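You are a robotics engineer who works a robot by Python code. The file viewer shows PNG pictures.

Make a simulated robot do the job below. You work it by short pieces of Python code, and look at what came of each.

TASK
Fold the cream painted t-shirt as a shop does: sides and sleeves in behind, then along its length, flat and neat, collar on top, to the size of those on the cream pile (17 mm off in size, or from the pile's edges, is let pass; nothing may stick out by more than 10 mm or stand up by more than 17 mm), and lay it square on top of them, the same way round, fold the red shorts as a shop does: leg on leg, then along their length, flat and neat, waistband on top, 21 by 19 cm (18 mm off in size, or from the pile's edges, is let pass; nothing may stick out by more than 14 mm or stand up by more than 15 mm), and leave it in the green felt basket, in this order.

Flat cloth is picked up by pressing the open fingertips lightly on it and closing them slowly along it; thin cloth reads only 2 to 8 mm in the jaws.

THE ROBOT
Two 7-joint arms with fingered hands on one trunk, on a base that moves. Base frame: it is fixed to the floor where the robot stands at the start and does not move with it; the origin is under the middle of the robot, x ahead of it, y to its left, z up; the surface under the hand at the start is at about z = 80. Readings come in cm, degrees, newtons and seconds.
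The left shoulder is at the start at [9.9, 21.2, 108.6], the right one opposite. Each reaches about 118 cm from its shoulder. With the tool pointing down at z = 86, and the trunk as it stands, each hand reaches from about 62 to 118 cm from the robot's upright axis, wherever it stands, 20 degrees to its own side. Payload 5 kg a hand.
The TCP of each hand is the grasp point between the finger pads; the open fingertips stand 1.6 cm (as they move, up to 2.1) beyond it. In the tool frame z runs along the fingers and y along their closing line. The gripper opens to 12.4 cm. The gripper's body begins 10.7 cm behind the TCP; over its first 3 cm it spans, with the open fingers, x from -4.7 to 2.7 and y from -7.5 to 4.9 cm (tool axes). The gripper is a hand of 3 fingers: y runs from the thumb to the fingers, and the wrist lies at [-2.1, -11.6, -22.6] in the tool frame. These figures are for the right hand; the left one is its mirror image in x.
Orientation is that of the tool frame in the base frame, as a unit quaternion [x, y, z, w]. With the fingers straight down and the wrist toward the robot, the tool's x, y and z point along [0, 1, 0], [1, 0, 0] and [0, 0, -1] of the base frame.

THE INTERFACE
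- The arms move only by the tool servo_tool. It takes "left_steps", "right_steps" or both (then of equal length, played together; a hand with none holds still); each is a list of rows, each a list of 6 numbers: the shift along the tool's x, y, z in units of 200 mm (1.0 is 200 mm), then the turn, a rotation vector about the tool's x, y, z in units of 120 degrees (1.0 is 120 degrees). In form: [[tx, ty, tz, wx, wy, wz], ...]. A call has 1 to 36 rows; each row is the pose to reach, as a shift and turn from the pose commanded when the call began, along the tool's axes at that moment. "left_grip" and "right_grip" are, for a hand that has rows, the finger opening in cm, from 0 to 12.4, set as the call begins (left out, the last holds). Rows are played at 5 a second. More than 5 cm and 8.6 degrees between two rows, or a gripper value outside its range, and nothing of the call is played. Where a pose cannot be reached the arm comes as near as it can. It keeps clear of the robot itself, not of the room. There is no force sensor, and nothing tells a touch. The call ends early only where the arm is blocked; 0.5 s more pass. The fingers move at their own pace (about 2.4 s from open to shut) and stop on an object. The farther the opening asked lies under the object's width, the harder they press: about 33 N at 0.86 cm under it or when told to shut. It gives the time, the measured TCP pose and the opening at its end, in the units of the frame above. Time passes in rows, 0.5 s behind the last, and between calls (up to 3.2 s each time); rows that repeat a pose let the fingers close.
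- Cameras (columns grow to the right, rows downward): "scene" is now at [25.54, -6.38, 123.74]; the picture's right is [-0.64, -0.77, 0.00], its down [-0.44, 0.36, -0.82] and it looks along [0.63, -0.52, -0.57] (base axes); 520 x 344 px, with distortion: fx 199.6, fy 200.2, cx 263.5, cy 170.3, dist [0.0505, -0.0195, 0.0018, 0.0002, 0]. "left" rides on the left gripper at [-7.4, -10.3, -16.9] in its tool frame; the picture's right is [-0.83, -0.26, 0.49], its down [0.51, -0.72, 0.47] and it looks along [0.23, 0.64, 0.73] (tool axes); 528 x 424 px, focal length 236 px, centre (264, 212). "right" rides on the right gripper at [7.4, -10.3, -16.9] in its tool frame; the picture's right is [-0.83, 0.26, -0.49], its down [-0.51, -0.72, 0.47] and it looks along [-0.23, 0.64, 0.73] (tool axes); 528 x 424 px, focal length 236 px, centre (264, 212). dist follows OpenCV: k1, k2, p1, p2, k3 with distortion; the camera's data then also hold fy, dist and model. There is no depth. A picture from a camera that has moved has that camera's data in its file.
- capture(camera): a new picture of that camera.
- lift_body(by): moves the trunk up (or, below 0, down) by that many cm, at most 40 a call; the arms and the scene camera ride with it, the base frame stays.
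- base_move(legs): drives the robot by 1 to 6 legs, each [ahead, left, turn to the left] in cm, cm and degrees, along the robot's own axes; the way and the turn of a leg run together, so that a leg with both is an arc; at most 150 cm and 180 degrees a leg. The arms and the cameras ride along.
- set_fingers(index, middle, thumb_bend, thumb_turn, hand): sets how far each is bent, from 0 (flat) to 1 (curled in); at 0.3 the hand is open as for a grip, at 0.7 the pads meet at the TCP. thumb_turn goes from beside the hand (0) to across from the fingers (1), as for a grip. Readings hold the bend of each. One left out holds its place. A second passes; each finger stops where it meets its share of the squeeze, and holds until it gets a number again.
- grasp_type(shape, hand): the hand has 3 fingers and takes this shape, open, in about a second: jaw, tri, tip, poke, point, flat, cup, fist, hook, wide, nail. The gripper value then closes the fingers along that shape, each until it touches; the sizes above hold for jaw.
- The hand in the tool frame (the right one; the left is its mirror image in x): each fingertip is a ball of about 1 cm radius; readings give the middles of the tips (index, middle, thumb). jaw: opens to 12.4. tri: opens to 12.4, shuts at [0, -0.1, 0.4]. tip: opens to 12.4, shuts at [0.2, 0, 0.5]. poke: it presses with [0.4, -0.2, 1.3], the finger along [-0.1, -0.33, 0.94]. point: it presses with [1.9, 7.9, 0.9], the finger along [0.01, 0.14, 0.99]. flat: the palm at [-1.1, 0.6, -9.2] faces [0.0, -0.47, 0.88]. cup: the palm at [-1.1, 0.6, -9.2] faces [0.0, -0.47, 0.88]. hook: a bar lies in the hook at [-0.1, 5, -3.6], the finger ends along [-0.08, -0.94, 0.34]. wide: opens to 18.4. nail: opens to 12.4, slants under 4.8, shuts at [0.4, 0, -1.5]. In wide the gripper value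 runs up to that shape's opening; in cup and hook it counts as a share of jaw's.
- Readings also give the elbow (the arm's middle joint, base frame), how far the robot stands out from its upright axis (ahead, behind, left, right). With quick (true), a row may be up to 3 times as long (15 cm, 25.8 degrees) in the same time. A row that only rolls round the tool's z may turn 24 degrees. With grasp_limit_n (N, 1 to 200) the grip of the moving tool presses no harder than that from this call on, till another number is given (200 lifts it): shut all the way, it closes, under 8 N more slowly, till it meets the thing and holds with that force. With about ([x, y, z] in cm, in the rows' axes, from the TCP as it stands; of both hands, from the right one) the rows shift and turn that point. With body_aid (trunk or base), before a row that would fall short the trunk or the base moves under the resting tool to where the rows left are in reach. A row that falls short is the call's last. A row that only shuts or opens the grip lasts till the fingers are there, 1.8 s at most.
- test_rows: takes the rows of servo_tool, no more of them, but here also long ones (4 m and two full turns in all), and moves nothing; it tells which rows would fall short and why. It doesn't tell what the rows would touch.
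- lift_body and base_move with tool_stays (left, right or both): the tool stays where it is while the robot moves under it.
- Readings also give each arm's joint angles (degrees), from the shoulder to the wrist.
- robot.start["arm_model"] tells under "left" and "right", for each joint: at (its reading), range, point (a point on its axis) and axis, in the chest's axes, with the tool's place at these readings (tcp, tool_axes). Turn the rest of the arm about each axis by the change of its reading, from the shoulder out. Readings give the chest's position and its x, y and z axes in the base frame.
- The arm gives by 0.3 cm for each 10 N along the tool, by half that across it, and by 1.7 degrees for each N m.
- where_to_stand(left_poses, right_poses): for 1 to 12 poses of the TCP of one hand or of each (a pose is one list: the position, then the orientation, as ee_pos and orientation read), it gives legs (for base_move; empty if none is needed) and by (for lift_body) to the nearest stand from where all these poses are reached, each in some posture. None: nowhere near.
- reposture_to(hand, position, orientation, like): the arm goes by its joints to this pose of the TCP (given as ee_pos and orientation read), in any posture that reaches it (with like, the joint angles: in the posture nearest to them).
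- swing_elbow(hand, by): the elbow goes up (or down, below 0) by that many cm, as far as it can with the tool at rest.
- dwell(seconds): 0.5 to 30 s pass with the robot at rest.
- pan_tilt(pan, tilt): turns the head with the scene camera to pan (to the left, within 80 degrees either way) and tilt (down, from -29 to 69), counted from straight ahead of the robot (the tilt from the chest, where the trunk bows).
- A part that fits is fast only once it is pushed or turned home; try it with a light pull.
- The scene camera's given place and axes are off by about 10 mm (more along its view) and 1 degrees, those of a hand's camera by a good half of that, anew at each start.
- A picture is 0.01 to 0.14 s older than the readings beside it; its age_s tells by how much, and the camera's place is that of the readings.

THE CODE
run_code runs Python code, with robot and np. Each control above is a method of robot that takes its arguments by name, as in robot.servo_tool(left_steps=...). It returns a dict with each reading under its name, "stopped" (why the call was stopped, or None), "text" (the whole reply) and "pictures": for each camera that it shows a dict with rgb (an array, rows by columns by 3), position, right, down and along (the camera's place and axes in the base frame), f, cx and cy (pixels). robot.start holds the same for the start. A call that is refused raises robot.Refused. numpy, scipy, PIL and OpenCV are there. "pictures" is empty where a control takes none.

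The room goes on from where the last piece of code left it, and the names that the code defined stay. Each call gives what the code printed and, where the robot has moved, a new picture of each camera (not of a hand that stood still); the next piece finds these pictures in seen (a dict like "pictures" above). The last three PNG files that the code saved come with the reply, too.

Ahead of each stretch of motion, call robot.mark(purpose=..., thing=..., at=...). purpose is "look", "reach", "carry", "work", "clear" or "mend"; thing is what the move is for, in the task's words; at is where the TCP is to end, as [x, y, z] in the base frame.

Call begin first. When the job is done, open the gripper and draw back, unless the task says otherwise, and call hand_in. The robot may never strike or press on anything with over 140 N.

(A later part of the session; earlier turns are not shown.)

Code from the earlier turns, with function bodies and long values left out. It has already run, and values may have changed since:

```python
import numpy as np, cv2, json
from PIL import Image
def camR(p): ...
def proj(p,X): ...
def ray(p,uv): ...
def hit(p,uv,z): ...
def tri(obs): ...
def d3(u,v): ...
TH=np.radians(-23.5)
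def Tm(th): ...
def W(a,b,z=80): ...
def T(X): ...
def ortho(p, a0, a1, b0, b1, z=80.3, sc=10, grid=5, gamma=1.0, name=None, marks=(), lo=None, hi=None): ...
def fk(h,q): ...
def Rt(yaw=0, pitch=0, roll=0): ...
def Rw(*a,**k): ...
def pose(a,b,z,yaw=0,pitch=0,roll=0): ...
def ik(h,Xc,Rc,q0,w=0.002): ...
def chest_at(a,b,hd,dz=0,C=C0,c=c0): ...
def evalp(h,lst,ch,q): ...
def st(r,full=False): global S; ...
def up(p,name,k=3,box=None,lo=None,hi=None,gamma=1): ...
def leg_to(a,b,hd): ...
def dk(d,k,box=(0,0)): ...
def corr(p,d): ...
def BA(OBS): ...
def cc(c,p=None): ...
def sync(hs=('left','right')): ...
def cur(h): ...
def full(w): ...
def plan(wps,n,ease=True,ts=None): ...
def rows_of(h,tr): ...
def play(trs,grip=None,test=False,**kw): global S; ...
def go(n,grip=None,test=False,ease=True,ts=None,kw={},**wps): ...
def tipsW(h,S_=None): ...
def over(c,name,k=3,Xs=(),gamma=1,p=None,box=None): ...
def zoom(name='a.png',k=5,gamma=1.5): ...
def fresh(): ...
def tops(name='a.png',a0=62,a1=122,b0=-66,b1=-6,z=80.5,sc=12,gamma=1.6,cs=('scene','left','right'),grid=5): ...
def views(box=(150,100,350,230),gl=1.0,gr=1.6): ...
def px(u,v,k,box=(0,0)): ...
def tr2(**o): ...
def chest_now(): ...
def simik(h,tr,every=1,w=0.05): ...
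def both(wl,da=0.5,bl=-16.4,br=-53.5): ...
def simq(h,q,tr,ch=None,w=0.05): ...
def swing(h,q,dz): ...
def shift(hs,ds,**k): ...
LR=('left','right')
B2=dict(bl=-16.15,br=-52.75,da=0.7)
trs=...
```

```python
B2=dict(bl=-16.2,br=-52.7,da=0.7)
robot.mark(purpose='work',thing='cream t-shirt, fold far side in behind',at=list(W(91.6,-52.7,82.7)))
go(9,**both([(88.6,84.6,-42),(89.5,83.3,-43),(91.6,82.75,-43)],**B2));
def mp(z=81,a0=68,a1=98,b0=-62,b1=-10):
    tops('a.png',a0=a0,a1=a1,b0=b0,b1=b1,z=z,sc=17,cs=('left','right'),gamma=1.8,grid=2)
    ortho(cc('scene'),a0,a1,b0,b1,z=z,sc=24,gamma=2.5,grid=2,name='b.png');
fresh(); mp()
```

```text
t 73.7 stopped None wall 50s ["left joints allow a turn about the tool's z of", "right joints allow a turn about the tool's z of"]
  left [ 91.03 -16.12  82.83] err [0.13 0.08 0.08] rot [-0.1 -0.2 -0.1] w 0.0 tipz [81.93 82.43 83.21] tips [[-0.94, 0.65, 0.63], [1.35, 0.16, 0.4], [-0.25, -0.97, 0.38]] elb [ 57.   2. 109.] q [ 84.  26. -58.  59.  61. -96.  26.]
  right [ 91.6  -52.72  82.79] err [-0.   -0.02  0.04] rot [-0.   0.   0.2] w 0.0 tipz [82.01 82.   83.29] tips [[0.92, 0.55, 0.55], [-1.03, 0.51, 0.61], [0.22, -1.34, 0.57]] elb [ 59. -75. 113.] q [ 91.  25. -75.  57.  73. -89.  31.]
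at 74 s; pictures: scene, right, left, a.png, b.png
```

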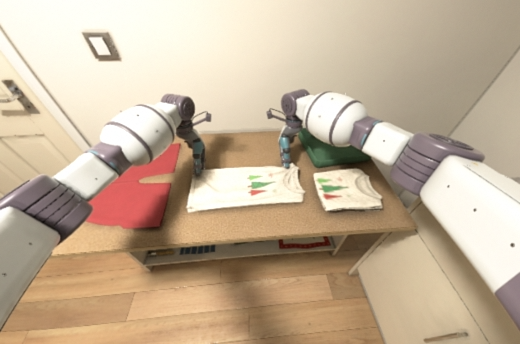

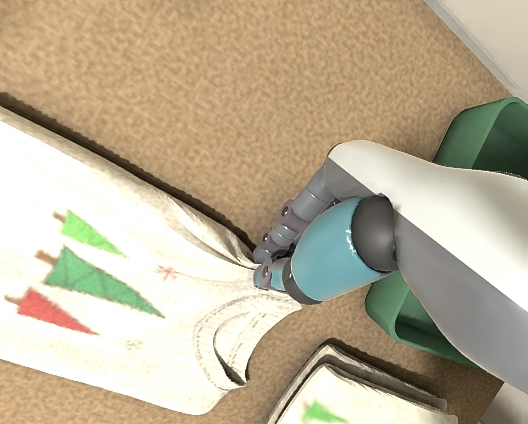

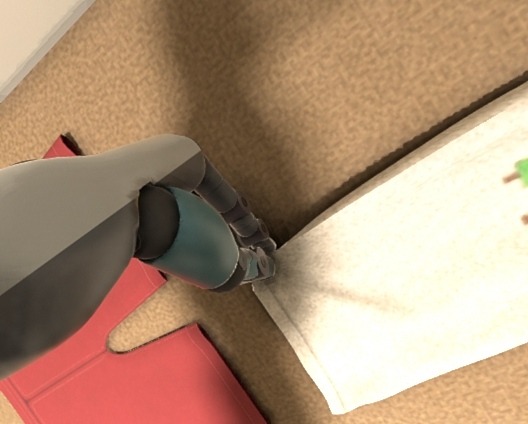

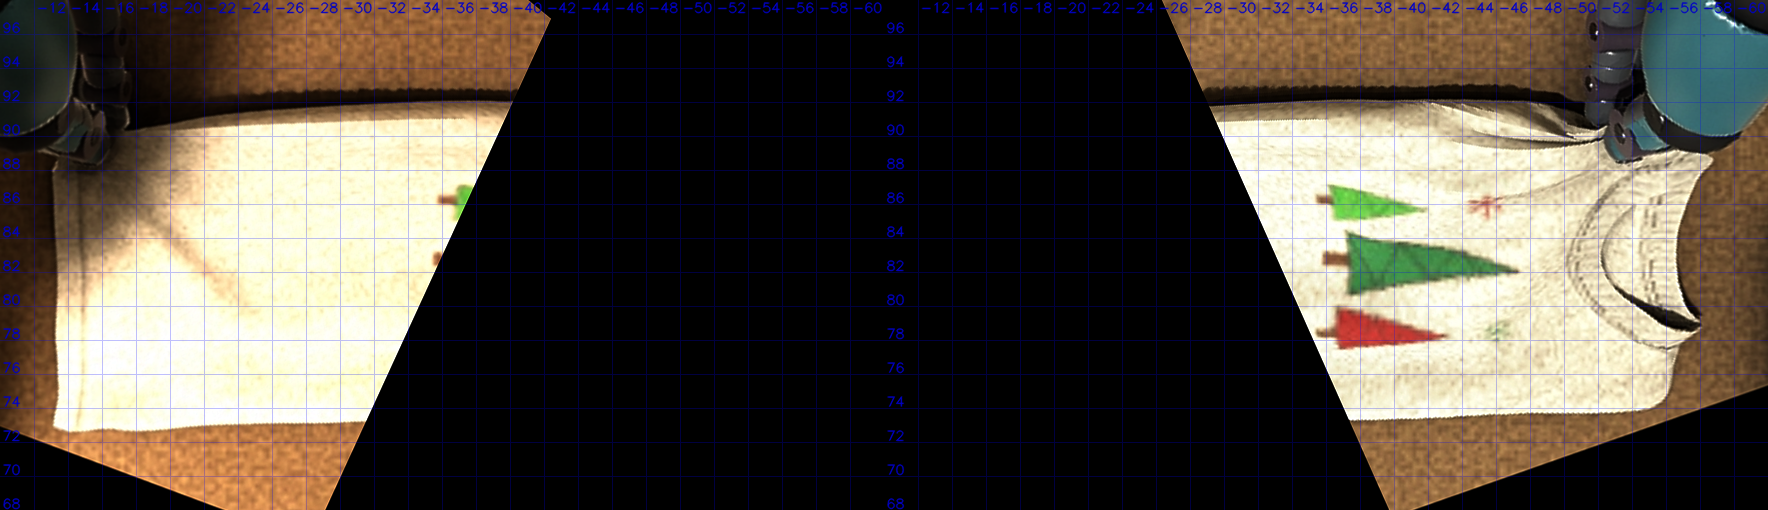

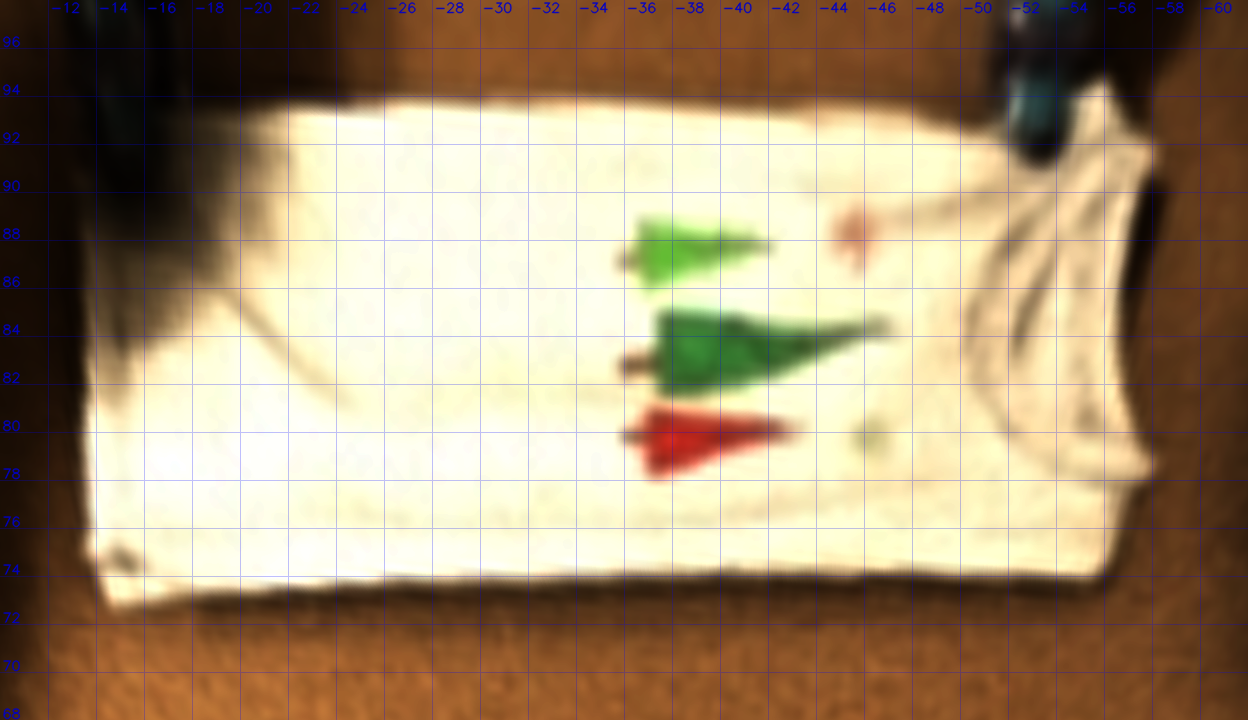

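```python
def seq(h,wps,n=6):
    Wp=[cur(h)]+[full(w) for w in wps]; out=[]
    for a_,b_ in zip(Wp[:-1],Wp[1:]): out+=[a_+(b_-a_)*t for t in np.arange(1,n+1)/n]
    return out
def report(h,wps,ch=None,n=6,q=None):
    o=simq(h,S[h+'_joint angles'] if q is None else q,seq(h,wps,n),ch)
    for w,x in zip(wps,o[n-1::n]): print(h,w,x[0].round(0),'err %.1f marg %.0f'%(x[1],x[2]),'elb',x[3][3].round(0),'wr',x[3][5].round(0))
    return o
def task(a,yaw,sg): return [(a,-34.4,90,yaw,0),(a,-34.4,82,yaw,0),(a,-34.4,108,yaw,0),(a-5,-84,108,yaw,0),(a-5,-70,100,yaw,20*sg),(a-5,-62,86,yaw,40*sg)]
print('left far / right near'); report('left',task(88.7,-90,1)); report('right',task(76.5,90,-1))
print('left near / right far'); report('left',task(76.5,-90,1)); report('right',task(88.7,90,-1));
```

```text
left far / right near
left (88.7, -34.4, 90, -90, 0) [ 79.  25. -53.  79.  84. -78. -51.] err 0.2 marg 37 elb [ 55.   2. 106.] wr [ 91. -23. 113.]
left (88.7, -34.4, 82, -90, 0) [ 75.  24. -54.  74.  82. -73. -57.] err 0.0 marg 42 elb [ 54.   1. 103.] wr [ 91. -23. 105.]
left (88.7, -34.4, 108, -90, 0) [ 90.  26. -50.  82.  89. -88. -42.] err 0.0 marg 27 elb [ 59.   3. 114.] wr [ 91. -23. 131.]
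left (83.7, -84, 108, -90, 0) [102. -23. -61.  41.  78. -71. -34.] err 0.4 marg 0 elb [ 59. -37. 122.] wr [ 85. -72. 130.]
left (83.7, -70, 100, -90, 20) [ 82.   1. -55.  73.  82. -61. -38.] err 0.0 marg 24 elb [ 59. -18. 106.] wr [ 86. -51. 117.]
left (83.7, -62, 86, -90, 40) [ 63.   6. -43.  70.  99. -56. -72.] err 0.1 marg 29 elb [ 50. -13.  93.] wr [ 86. -39.  96.]
right (76.5, -34.4, 90, 90, 0) [ 83.  35. -70. 100.  86. -64. -33.] err 0.2 marg 44 elb [ 54. -82. 109.] wr [ 78. -46. 113.]
right (76.5, -34.4, 82, 90, 0) [ 79.  34. -72.  96.  84. -60. -38.] err 0.0 marg 48 elb [ 52. -82. 106.] wr [ 79. -46. 105.]
right (76.5, -34.4, 108, 90, 0) [ 95.  35. -64. 103.  95. -74. -26.] err 0.0 marg 41 elb [ 57. -82. 118.] wr [ 79. -46. 131.]
right (71.5, -84, 108, 90, 0) [ 84.  76. -53.  94. 119. -88. -72.] err 0.1 marg 27 elb [  31. -104.  124.] wr [ 74. -95. 131.]
right (71.5, -70, 100, 90, -20) [ 86.  65. -61. 110.  94. -86. -48.] err 0.1 marg 29 elb [  39. -100.  120.] wr [ 74. -73. 125.]
right (71.5, -62, 86, 90, -40) [ 84.  49. -75. 109.  68. -91. -32.] err 0.0 marg 24 elb [ 47. -92. 113.] wr [ 74. -56. 111.]
left near / right far
left (76.5, -34.4, 90, -90, 0) [ 73.  35. -55. 101.  82. -74. -38.] err 0.2 marg 41 elb [ 50.   9. 104.] wr [ 79. -23. 113.]
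left (76.5, -34.4, 82, -90, 0) [ 68.  34. -57.  97.  80. -69. -44.] err 0.0 marg 46 elb [ 48.   9. 101.] wr [ 79. -23. 105.]
left (76.5, -34.4, 108, -90, 0) [ 85.  34. -50. 104.  91. -85. -29.] err 0.0 marg 30 elb [ 54.   9. 112.] wr [ 79. -23. 131.]
left (71.5, -84, 108, -90, 0) [ 96. -16. -66.  69.  72. -73. -13.] err 0.1 marg 7 elb [ 61. -32. 117.] wr [ 74. -72. 131.]
left (71.5, -70, 100, -90, 20) [ 78.   7. -61.  94.  73. -58. -21.] err 0.0 marg 30 elb [ 57. -13. 103.] wr [ 74. -51. 117.]
left (71.5, -62, 86, -90, 40) [ 56.  15. -52.  92.  94. -46. -60.] err 0.1 marg 38 elb [44. -6. 90.] wr [ 74. -39.  96.]
right (88.7, -34.4, 90, 90, 0) [ 86.  25. -66.  78.  90. -69. -47.] err 0.2 marg 46 elb [ 58. -75. 110.] wr [ 91. -46. 113.]
right (88.7, -34.4, 82, 90, 0) [ 82.  24. -67.  73.  89. -65. -53.] err 0.0 marg 47 elb [ 57. -74. 107.] wr [ 91. -46. 105.]
right (88.7, -34.4, 108, 90, 0) [ 97.  26. -62.  81.  96. -79. -39.] err 0.0 marg 36 elb [ 60. -76. 118.] wr [ 91. -46. 131.]
right (83.7, -84, 108, 90, 0) [ 91.  60. -52.  73. 111. -96. -75.] err 0.1 marg 19 elb [ 43. -98. 121.] wr [ 86. -96. 131.]
right (83.7, -70, 100, 90, -20) [ 91.  52. -62.  89.  91. -90. -56.] err 0.0 marg 25 elb [ 47. -94. 118.] wr [ 86. -73. 125.]
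right (83.7, -62, 86, 90, -40) [ 89.  40. -76.  88.  70. -90. -43.] err 0.0 marg 25 elb [ 53. -86. 113.] wr [ 86. -56. 111.]
at 74 s; pictures: none, as the robot has not moved
```

```python
C,c=chest_now(); ch2=(C,c+np.array([0,-11,0]))
wpL=[(92.6,-16.2,84.8,0,-42),(92.5,-16.3,89.5,-8,-33),(84,-19,97,-48,-14),(76.5,-23.4,101,-90,0)]
wpR=[(93.3,-52.7,84.8,0,-42),(94,-52,89.5,8,-33),(92,-41,97,48,-14),(88.9,-23.4,101,90,0)]
trs=plan(dict(left=wpL,right=wpR),26,ts=[.12,.28,.62,1])
for h in LR:
    o=simq(h,S[h+'_joint angles'],trs[h]); print(h,o[-1][0].round(),min(x[2] for x in o))
    q=o[-1][0]; a=76.5 if h=='left' else 88.9; tk=task(a,-90 if h=='left' else 90,1 if h=='left' else -1)
    Wp=[full((a,-34.4,101,tk[0][3],0))]+[full(w) for w in tk]; sq=[a_+(b_-a_)*t for a_,b_ in zip(Wp[:-1],Wp[1:]) for t in np.arange(1,7)/6]
    o=simq(h,q,sq,ch2)
    for w,x in zip(tk,o[5::6]): print(h,w,x[0].round(0),'err %.1f marg %.0f'%(x[1],x[2]),'elb',x[3][3].round(0),'wr',x[3][5].round(0))
play(trs,test=True);
```

```text
left [ 77.  45. -47. 105.  94. -82. -41.] 18.712944110502008
left (76.5, -34.4, 90, -90, 0) [ 70.  44. -50. 102.  89. -76. -47.] err 0.0 marg 39 elb [ 45.   5. 106.] wr [ 79. -23. 113.]
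left (76.5, -34.4, 82, -90, 0) [ 65.  43. -52.  97.  86. -71. -53.] err 0.0 marg 44 elb [ 43.   4. 103.] wr [ 79. -23. 105.]
left (76.5, -34.4, 108, -90, 0) [ 83.  44. -46. 105.  97. -86. -37.] err 0.0 marg 29 elb [ 49.   5. 113.] wr [ 79. -23. 131.]
left (71.5, -84, 108, -90, 0) [ 94.  -3. -64.  85.  74. -77. -10.] err 0.1 marg 20 elb [ 62. -33. 114.] wr [ 74. -72. 131.]
left (71.5, -70, 100, -90, 20) [ 75.  18. -57. 103.  78. -61. -24.] err 0.1 marg 41 elb [ 55. -15. 101.] wr [ 74. -51. 117.]
left (71.5, -62, 86, -90, 40) [ 52.  24. -45.  97. 100. -51. -64.] err 0.1 marg 47 elb [41. -9. 91.] wr [ 74. -39.  96.]
right [ 95.  16. -66.  75.  90. -73. -38.] 25.346002850307755
right (88.9, -34.4, 90, 90, 0) [ 88.  15. -68.  71.  87. -67. -43.] err 0.0 marg 38 elb [ 61. -78. 110.] wr [ 91. -46. 113.]
right (88.9, -34.4, 82, 90, 0) [ 84.  13. -70.  66.  86. -63. -49.] err 0.0 marg 36 elb [ 59. -77. 107.] wr [ 91. -46. 105.]
right (88.9, -34.4, 108, 90, 0) [ 99.  15. -65.  75.  92. -76. -35.] err 0.0 marg 38 elb [ 63. -78. 119.] wr [ 91. -46. 131.]
right (83.9, -84, 108, 90, 0) [ 90.  56. -53.  83. 109. -91. -64.] err 0.1 marg 24 elb [  45. -107.  119.] wr [ 86. -96. 131.]
right (83.9, -70, 100, 90, -20) [ 93.  45. -65.  92.  88. -89. -46.] err 0.0 marg 26 elb [  52. -100.  118.] wr [ 86. -73. 125.]
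right (83.9, -62, 86, 90, -40) [ 91.  30. -79.  86.  70. -91. -36.] err 0.0 marg 24 elb [ 57. -90. 113.] wr [ 86. -56. 111.]
every row is in reach
left fingertips at the last pose, as now bent (base frame): [[59.7, -52.2, 100.4], [62.1, -52.6, 100.6], [61.1, -51.0, 100.6]]
right fingertips at the last pose, as now bent (base frame): [[71.6, -56.1, 100.4], [73.3, -56.8, 100.4], [71.5, -58.0, 100.5]]
at 77 s; pictures: scene
```

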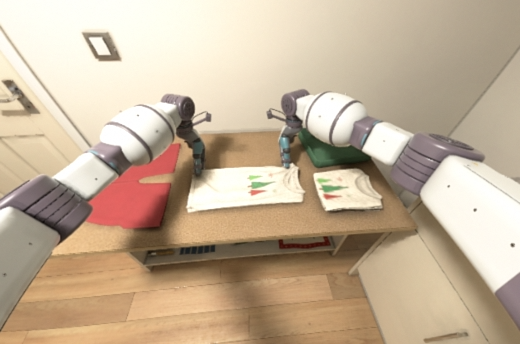

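```python
robot.mark(purpose='clear',thing='cream t-shirt',at=list(W(93.5,-50,93)))
shift(LR,[(0.1,0,.2),(0.15,0,.3)],grip=1.8);
go(10,grip=4.2,left=[(92.6,-16.2,84.8,0,-42),(92.5,-16.3,89.5,-4,-33),(89,-17.5,95,-15,-22)],right=[(93.3,-52.7,84.8,0,-42),(94,-52,89.5,4,-33),(93,-48,95,15,-22)]);
fresh(); mp(); P6={k:dict(v) for k,v in seen.items()}
```

```text
t 78.1 stopped None wall 20s ["left joints allow a turn about the tool's z of", "right joints allow a turn about the tool's z of"]
  left [ 91.16 -16.15  83.09] err [0.11 0.05 0.04] rot [-0.1 -0.2 -0.1] w 1.79 tipz [81.22 81.42 84.22] tips [[-0.79, 2.14, 0.56], [1.5, 1.87, 0.54], [0.03, -2.1, 0.41]] elb [ 57.   2. 108.] q [ 84.  26. -58.  59.  61. -96.  26.]
  right [ 91.7  -52.74  83.13] err [-0.05 -0.04  0.08] rot [-0.1 -0.2  0.1] w 1.94 tipz [81.4  81.44 84.24] tips [[0.85, 2.06, 0.45], [-1.55, 1.99, 0.47], [-0.03, -2.11, 0.44]] elb [ 59. -74. 113.] q [ 91.  25. -74.  57.  73. -90.  31.]
t 80.9 stopped None wall 14s ["left joints allow a turn about the tool's z of", "right joints allow a turn about the tool's z of"]
  left [ 89.05 -17.22  95.13] err [0.05 0.28 0.13] rot [ 0.1 -0.1 -0.2] w 4.05 tipz [93.47 93.51 95.98] tips [[-0.84, 3.11, 0.53], [1.57, 3.09, 0.49], [0.04, -3.23, 0.39]] elb [ 53.  11. 111.] q [ 84.  38. -56.  89.  60. -90.  26.]
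  right [ 92.98 -47.98  95.01] err [-0.02  0.02  0.01] rot [-0.1  0.   0. ] w 4.2 tipz [93.44 93.42 95.8 ] tips [[0.8, 2.99, 0.49], [-1.66, 3.12, 0.46], [0.1, -3.18, 0.43]] elb [ 58. -80. 117.] q [ 96.  32. -73.  80.  66. -82.  31.]
at 81 s; pictures: scene, right, left, a.png, b.png
```

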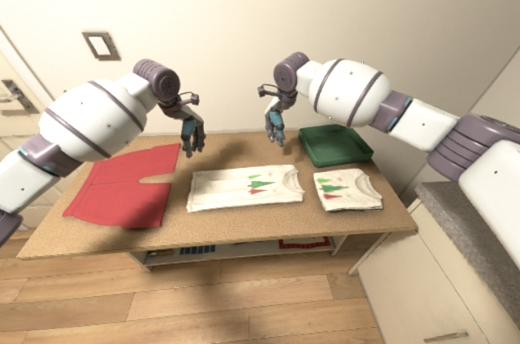

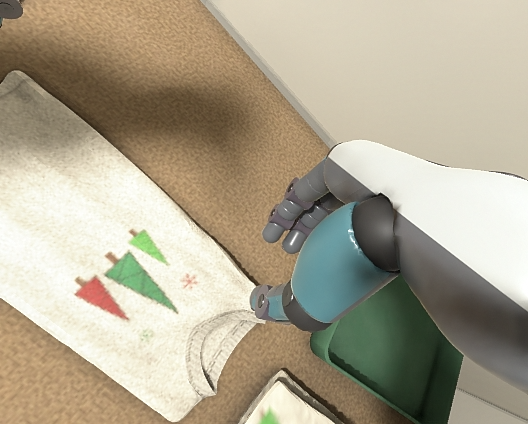

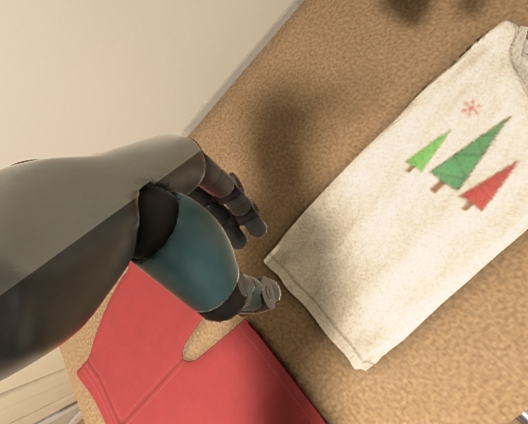

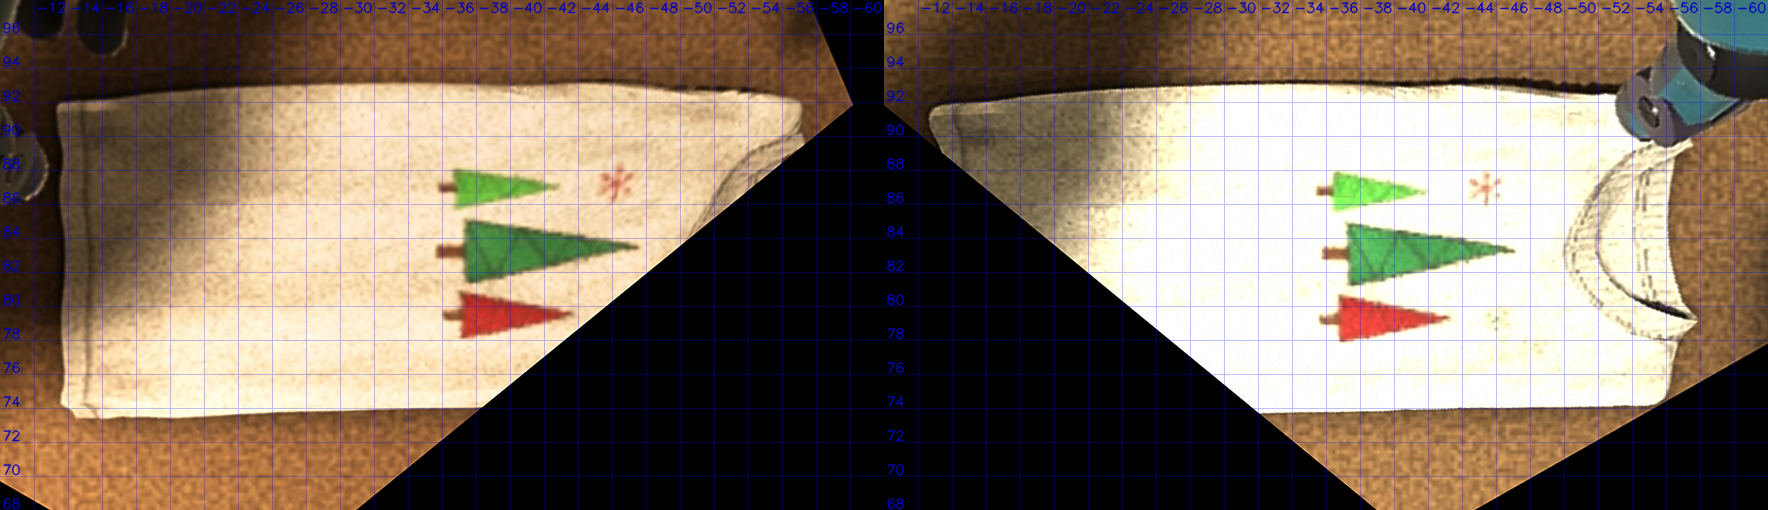

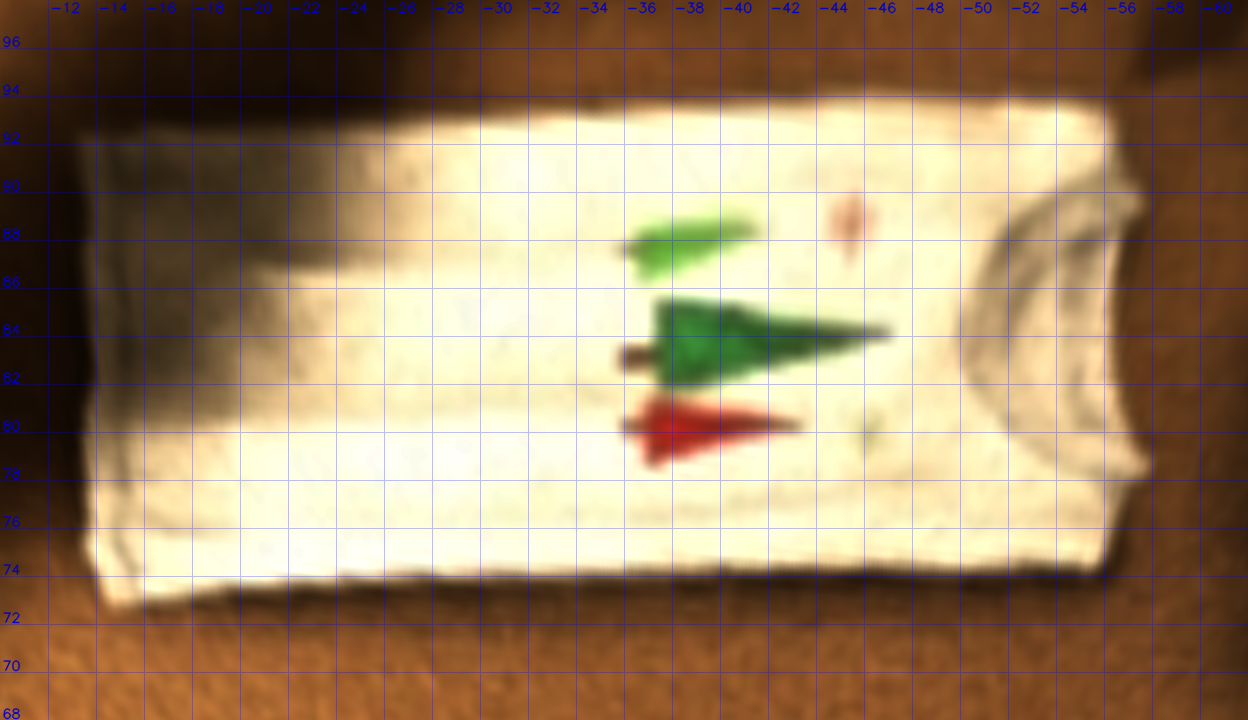

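```python
from scipy.ndimage import gaussian_filter, uniform_filter
def sweep(pairs,a0,a1,b0,b1,zs,sc=8,win=9,hp=3):
    vols=[]
    for z in zs:
        ims=[]
        for p in pairs:
            g=ortho(p,a0,a1,b0,b1,z=z,sc=sc,grid=0).astype(np.float32); m=g.sum(2)>0; g=np.log(g.mean(2)+10)
            g=gaussian_filter(g,.6)-gaussian_filter(g,hp); g/=np.sqrt(gaussian_filter(g*g,win/2))+1e-3; ims.append(g*m)
        tot=0;n=0
        for i in range(len(ims)):
            for j in range(i+1,len(ims)):
                tot=tot+gaussian_filter(ims[i]*ims[j],win/2); n+=1
        vols.append(tot/n)
    V=np.array(vols); return np.array(zs)[V.argmax(0)],V.max(0)
def showH(H,Cf,a0,a1,b0,b1,name,z0,z1,thr=.3,sc=8,k=3,step=2):
    im=cv2.applyColorMap(np.clip((H-z0)/(z1-z0)*255,0,255).astype(np.uint8),cv2.COLORMAP_JET)[...,::-1].copy(); im[Cf<thr]=255
    im=cv2.resize(im,None,fx=k,fy=k,interpolation=cv2.INTER_NEAREST)
    for a in np.arange(a0+1,a1,step):
        for b in np.arange(b0+1,b1,step):
            i,j=int((a1-a)*sc),int((b1-b)*sc)
            if Cf[i,j]>=thr: cv2.putText(im,'%.1f'%(H[i,j]-80),(j*k-12,i*k+4),0,.4,(0,0,0),1,cv2.LINE_AA)
    for a in np.arange(a0+1,a1,step): cv2.putText(im,f'{a:g}',(0,int((a1-a)*sc*k)+4),0,.4,(255,0,255),1)
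    for b in np.arange(b0+1,b1,step): cv2.putText(im,f'{b:g}',(int((b1-b)*sc*k)-12,10),0,.4,(255,0,255),1)
    Image.fromarray(im).save(name)
H,Cf=sweep([cc('left'),cc('right')],70,98,-62,-10,np.arange(79.5,84,.1),win=12)
showH(H,Cf,70,98,-62,-10,'a.png',80,83.5,thr=.25)
```

```text
at 81 s; pictures: a.png
```

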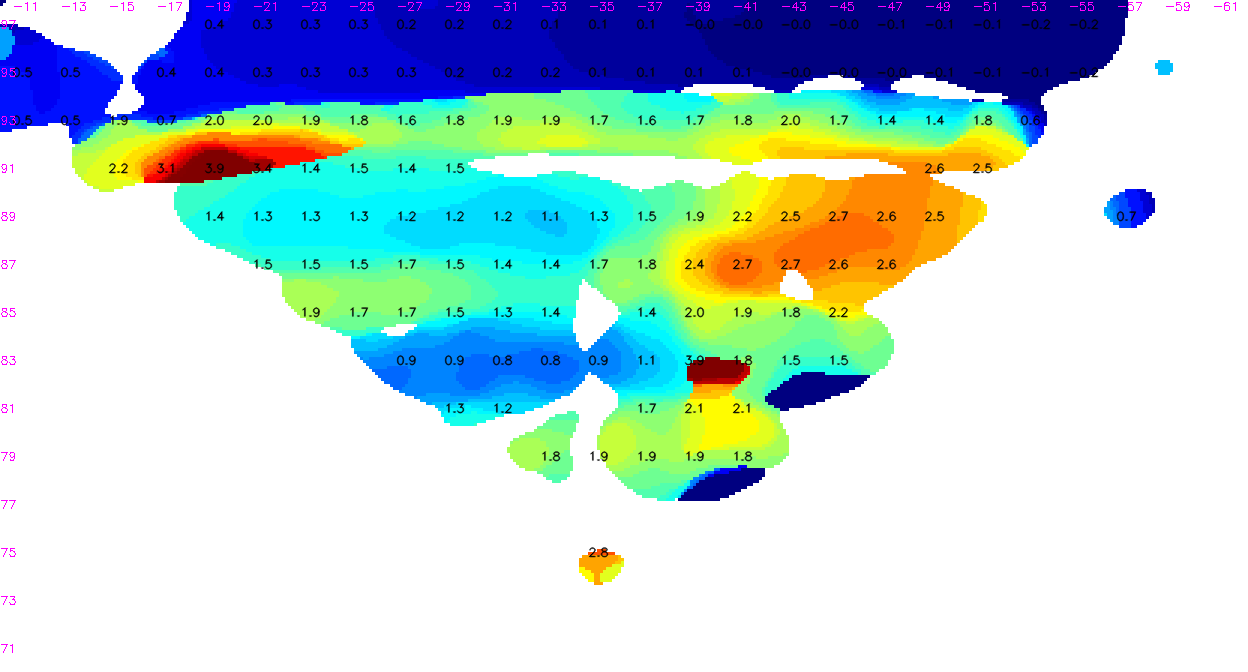

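```python
def after_base(S_old,S_new):
    x0,y0,h0=S_old['robot x, y, heading']; x1,y1,h1=S_new['robot x, y, heading']
    print('base',T([x1,y1,0]).round(1),round(h1-np.degrees(TH),1)); sync()
robot.mark(purpose='reach',thing='cream t-shirt, cross fold line',at=list(W(89.6,-34.4,98)))
go(16,left=[(83,-20,97.5,-52,-11),(77,-23.4,98,-90,0)],right=[(91.5,-38,97.5,52,-11),(89.6,-23.4,98,90,0)]);
So=S; st(robot.base_move(legs=[[0,-11,0]])); after_base(So,S)
fresh(); mp(z=81.5); print(cur('left').round(1),cur('right').round(1))
```

```text
t 84.5 stopped None wall 6s ["left joints allow a turn about the tool's z of", "right joints allow a turn about the tool's z of"]
  left [ 77.   -23.49  98.03] err [ 0.   -0.09  0.03] rot [ 0.2  0.4 -0.3] w 4.05 tipz [97.48 97.54 97.65] tips [[-0.84, 3.11, 0.53], [1.57, 3.09, 0.49], [0.04, -3.23, 0.39]] elb [ 47.  16. 109.] q [ 76.  45. -49. 104.  92. -80. -42.]
  right [ 89.62 -23.3   98.02] err [0.02 0.1  0.02] rot [-0.  -0.1 -0.1] w 4.2 tipz [97.53 97.56 97.59] tips [[0.8, 2.99, 0.49], [-1.66, 3.12, 0.46], [0.1, -3.18, 0.43]] elb [ 62. -67. 114.] q [ 93.  15. -67.  72.  90. -71. -40.]
t 86.3 stopped None
left [ 77.05 -34.19  97.96] z [ 0. -0. -1.] y [ 0. -1.  0.] w 4.05 q [75.7, 44.8, -48.8, 103.4, 92.4, -79.9, -42.7] elb [ 47.   5. 108.]
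right [ 89.54 -34.2   98.14] z [ 0. -0. -1.] y [ 0.  1. -0.] w 4.2 q [93.3, 15.1, -66.9, 72.5, 89.5, -71.3, -40.2] elb [ 62. -78. 114.]
base [ 10.9 -47.8   0. ] 0.2
[ 77.  -34.2  98.  -89.8   0.1   0.1] [ 89.5 -34.2  98.1  90.   -0.1  -0.1]
at 86 s; pictures: scene, right, left, a.png, b.png
```

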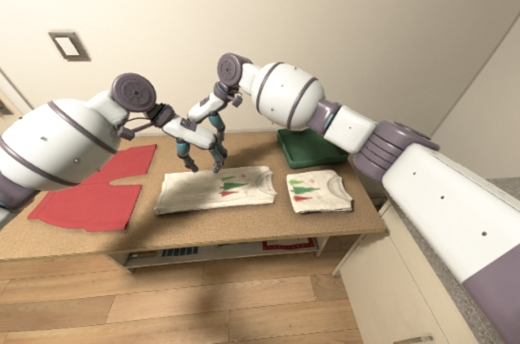

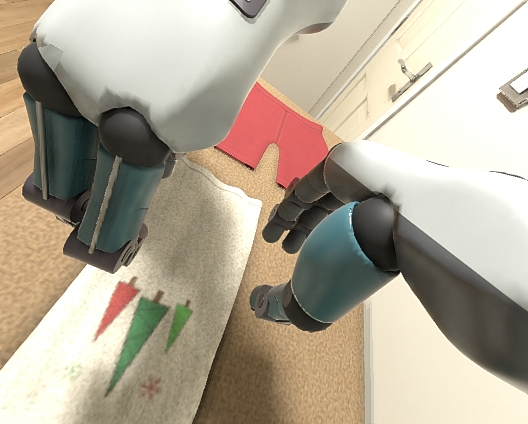

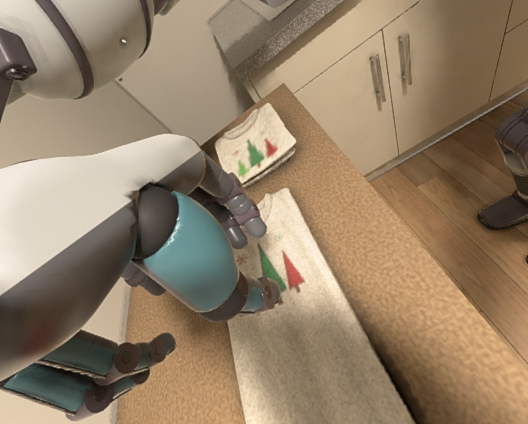

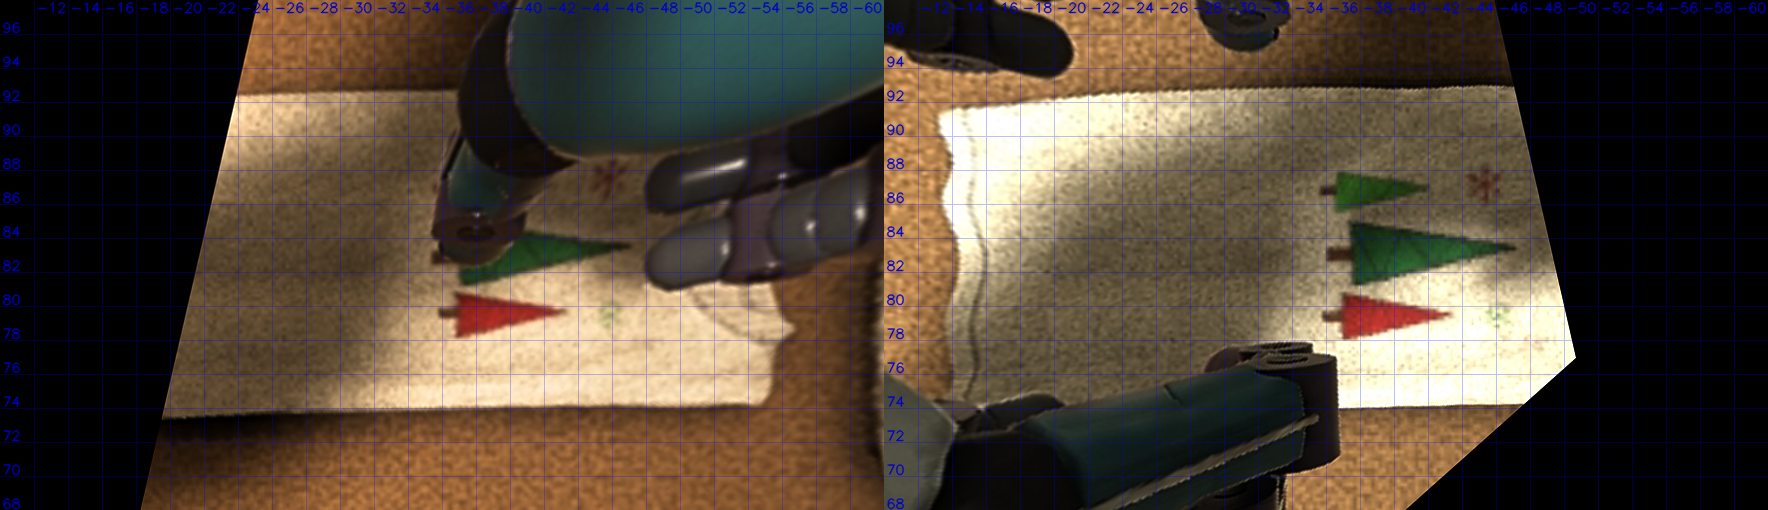

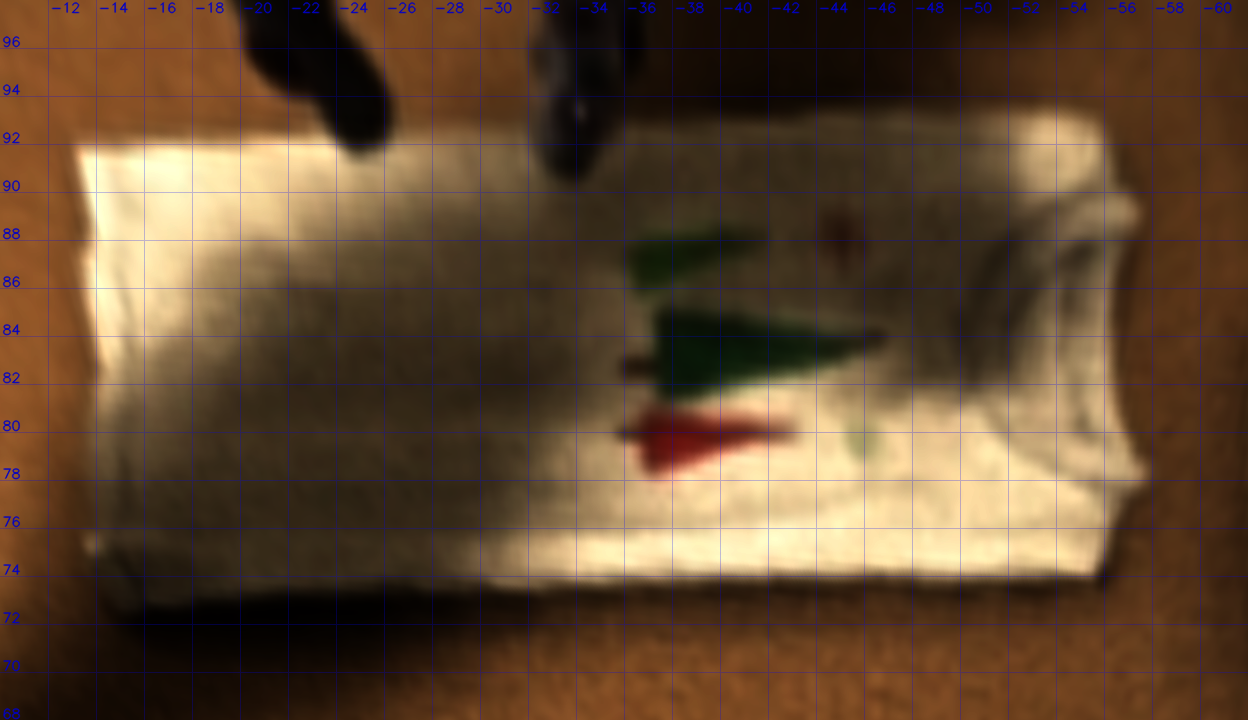

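```python
robot.mark(purpose='reach',thing='cream t-shirt, cross fold line',at=list(W(89.6,-34.15,81.7)))
go(11,grip=5.0,left=[(77,-34.4,85,-90),(77,-34.45,81.65,-90,1)],right=[(89.5,-34.15,85,90),(89.5,-34.15,81.65,90)]);
```

```text
t 89.0 stopped None wall 33s ["left joints allow a turn about the tool's z of", "right joints allow a turn about the tool's z of"]
  left [ 77.19 -34.75  81.84] err [ 0.19 -0.3   0.19] rot [-0.2  0.  -0.2] w 4.89 tipz [81.4  81.42 81.51] tips [[-0.82, 3.54, 0.51], [1.57, 3.4, 0.49], [0.02, -3.58, 0.26]] elb [ 44.   4. 103.] q [ 65.  43. -52.  96.  87. -70. -54.]
  right [ 89.46 -34.33  81.75] err [-0.04 -0.18  0.1 ] rot [-0.  -0.1  0.2] w 4.94 tipz [81.27 81.32 81.33] tips [[0.77, 3.42, 0.48], [-1.58, 3.44, 0.43], [-0.13, -3.6, 0.42]] elb [ 59. -76. 107.] q [ 84.  13. -69.  64.  86. -63. -50.]
at 89 s; pictures: scene, right, left
```

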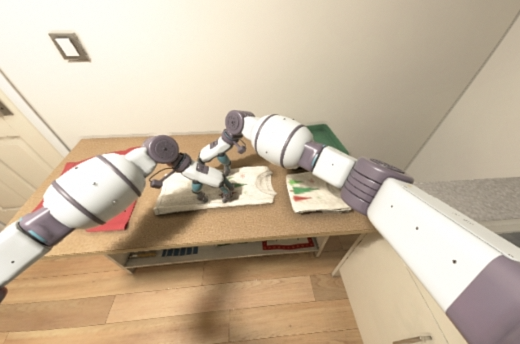

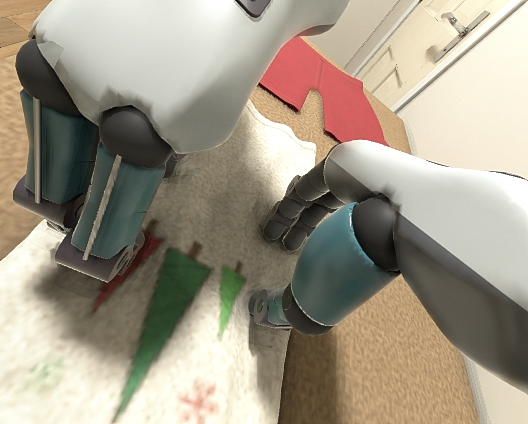

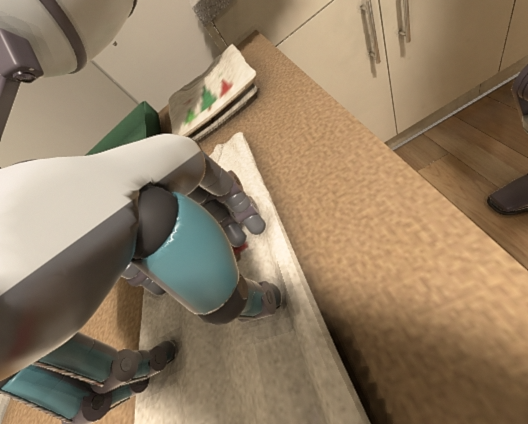

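```python
robot.mark(purpose='work',thing='cream t-shirt, pinch the cross fold line',at=list(W(89.5,-36.6,81.55)))
shift(LR,{'left':[(0,-d,-.08) for d in (.5,1,1.5,2,2.4,2.5,2.5,2.5)],'right':[(0,-d,-.15) for d in (.5,1,1.5,2,2.4,2.5,2.5,2.5)]},grip=0);
fresh(); Image.fromarray(np.hstack([over('left',None,4,gamma=1,box=(120,110,400,424)),over('right',None,4,gamma=1.3,box=(100,90,330,404))])).save('a.png')
up(seen['scene'],'b.png',9,box=(140,140,300,225),gamma=1.3)
```

```text
t 91.2 stopped None wall 69s ["left joints allow a turn about the tool's z of", "right joints allow a turn about the tool's z of"]
  left [ 77.05 -37.17  81.93] err [ 0.05 -0.22  0.36] rot [-0.1  0.1 -0.1] w 1.2 tipz [81.31 81.4  81.5 ] tips [[-0.8, 0.54, 0.63], [1.51, 0.34, 0.54], [0.02, -3.7, 0.36]] elb [ 45.   3. 102.] q [ 66.  41. -53.  96.  86. -70. -51.]
  right [ 89.38 -36.79  81.99] err [-0.12 -0.14  0.49] rot [-0.2 -0.2  0. ] w 1.36 tipz [81.5  81.42 81.54] tips [[0.8, 2.76, 0.49], [-1.57, 1.26, 0.58], [0.0, -1.54, 0.45]] elb [ 59. -78. 107.] q [ 84.  15. -69.  66.  87. -63. -51.]
at 91 s; pictures: scene, right, left, b.png
```

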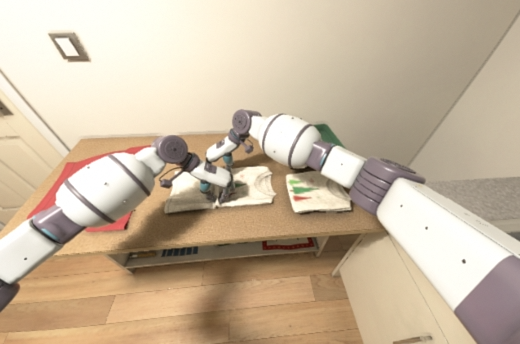

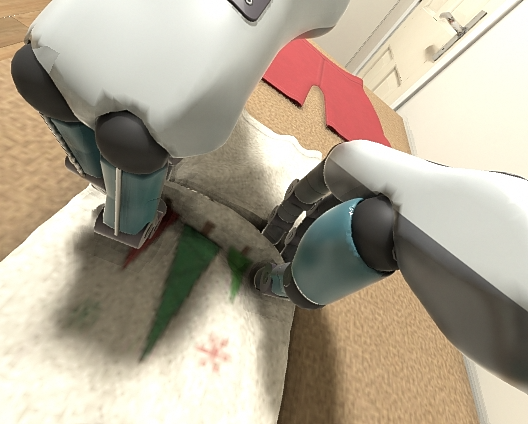

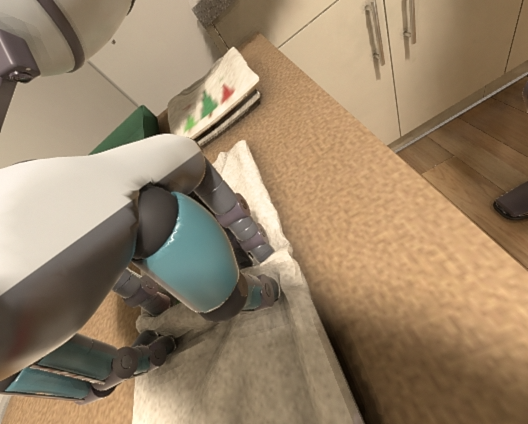

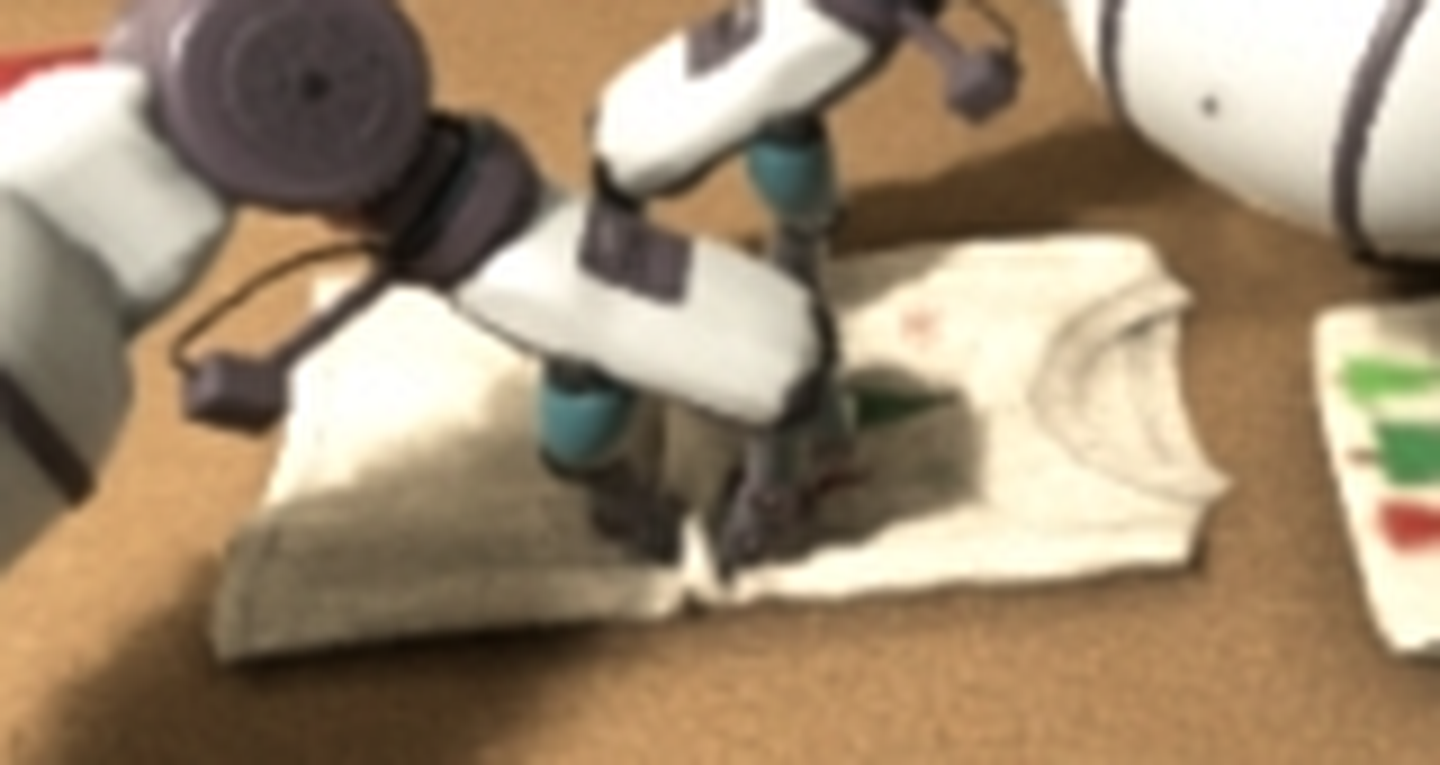

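```python
shift(LR,{'left':[(0,.1,.1),(0,.2,.18),(0,.3,.2),(0,.3,.2)],'right':[(0,0,.12),(0,0,.25),(0,0,.3),(0,0,.3)]},grip=0);
fresh(); Image.fromarray(np.hstack([over('left',None,4,gamma=1,box=(120,110,400,424)),over('right',None,4,gamma=1.3,box=(100,90,330,404))])).save('a.png')
```

```text
t 92.8 stopped None wall 57s ["left joints allow a turn about the tool's z of", "right joints allow a turn about the tool's z of"]
  left [ 77.04 -36.96  82.06] err [ 0.04 -0.31  0.29] rot [-0.1 -0.  -0.1] w 0.0 tipz [81.62 81.72 81.69] tips [[-0.89, 0.03, 0.44], [1.76, -0.05, 0.34], [-0.04, -2.13, 0.33]] elb [ 44.   3. 102.] q [ 66.  41. -53.  96.  86. -70. -51.]
  right [ 89.41 -36.72  81.74] err [-0.09 -0.07 -0.06] rot [-0.  -0.1  0. ] w 0.91 tipz [81.41 81.23 81.55] tips [[0.73, 1.83, 0.33], [-1.6, 1.02, 0.51], [0.15, -0.56, 0.19]] elb [ 59. -78. 107.] q [ 84.  15. -69.  66.  87. -64. -51.]
at 93 s; pictures: scene, right, left
```

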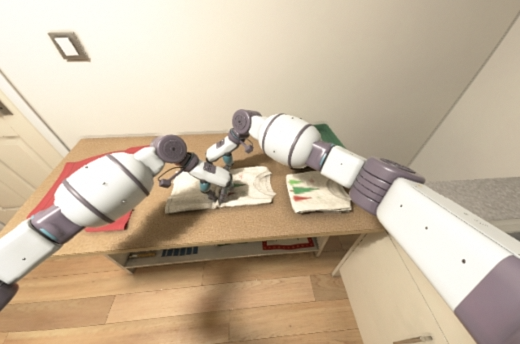

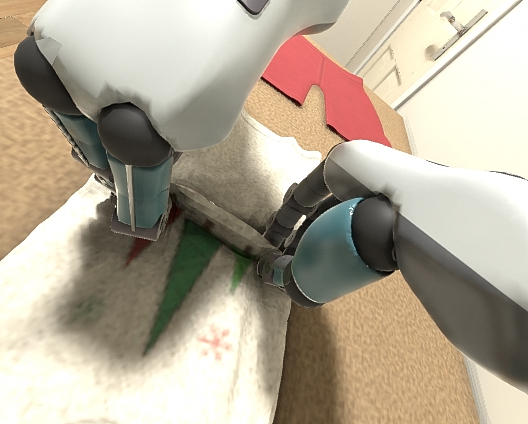

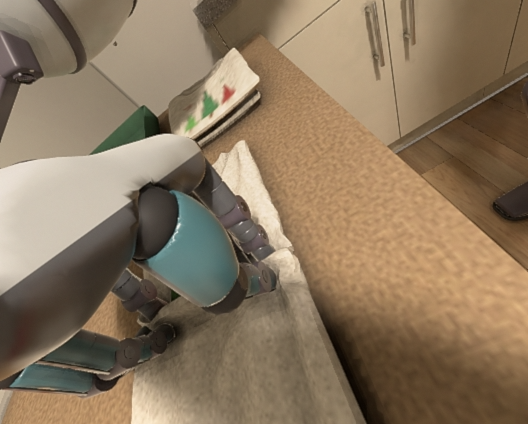

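```python
robot.mark(purpose='work',thing='cream t-shirt, fold along its length',at=list(W(89.6,-36.6,93)))
go(10,left=[(76.9,-36.9,93,-90,0)],right=[(89.6,-36.4,93,90,0)]);
fresh(); Image.fromarray(np.hstack([over('left',None,4,gamma=1,box=(120,110,400,424)),over('right',None,4,gamma=1.3,box=(60,110,330,424))])).save('b.png')
up(seen['scene'],'a.png',9,box=(140,130,300,225),gamma=1.2)
```

```text
t 96.0 stopped None wall 130s ["left joints allow a turn about the tool's z of", "right joints allow a turn about the tool's z of"]
  left [ 77.06 -37.16  93.06] err [ 0.16 -0.26  0.06] rot [-0.2 -0.2 -0.2] w 0.0 tipz [92.62 92.65 92.72] tips [[-0.89, 0.03, 0.44], [1.68, -0.09, 0.4], [-0.04, -2.13, 0.33]] elb [ 47.   3. 106.] q [ 72.  42. -50. 102.  88. -77. -43.]
  right [ 89.72 -36.45  92.92] err [ 0.12 -0.05 -0.08] rot [ 0.1 -0.1  0. ] w 0.9 tipz [92.59 92.41 92.73] tips [[0.73, 1.83, 0.33], [-1.6, 1.02, 0.51], [0.15, -0.56, 0.19]] elb [ 61. -79. 112.] q [ 90.  17. -67.  72.  89. -69. -44.]
at 96 s; pictures: scene, right, left, a.png
```

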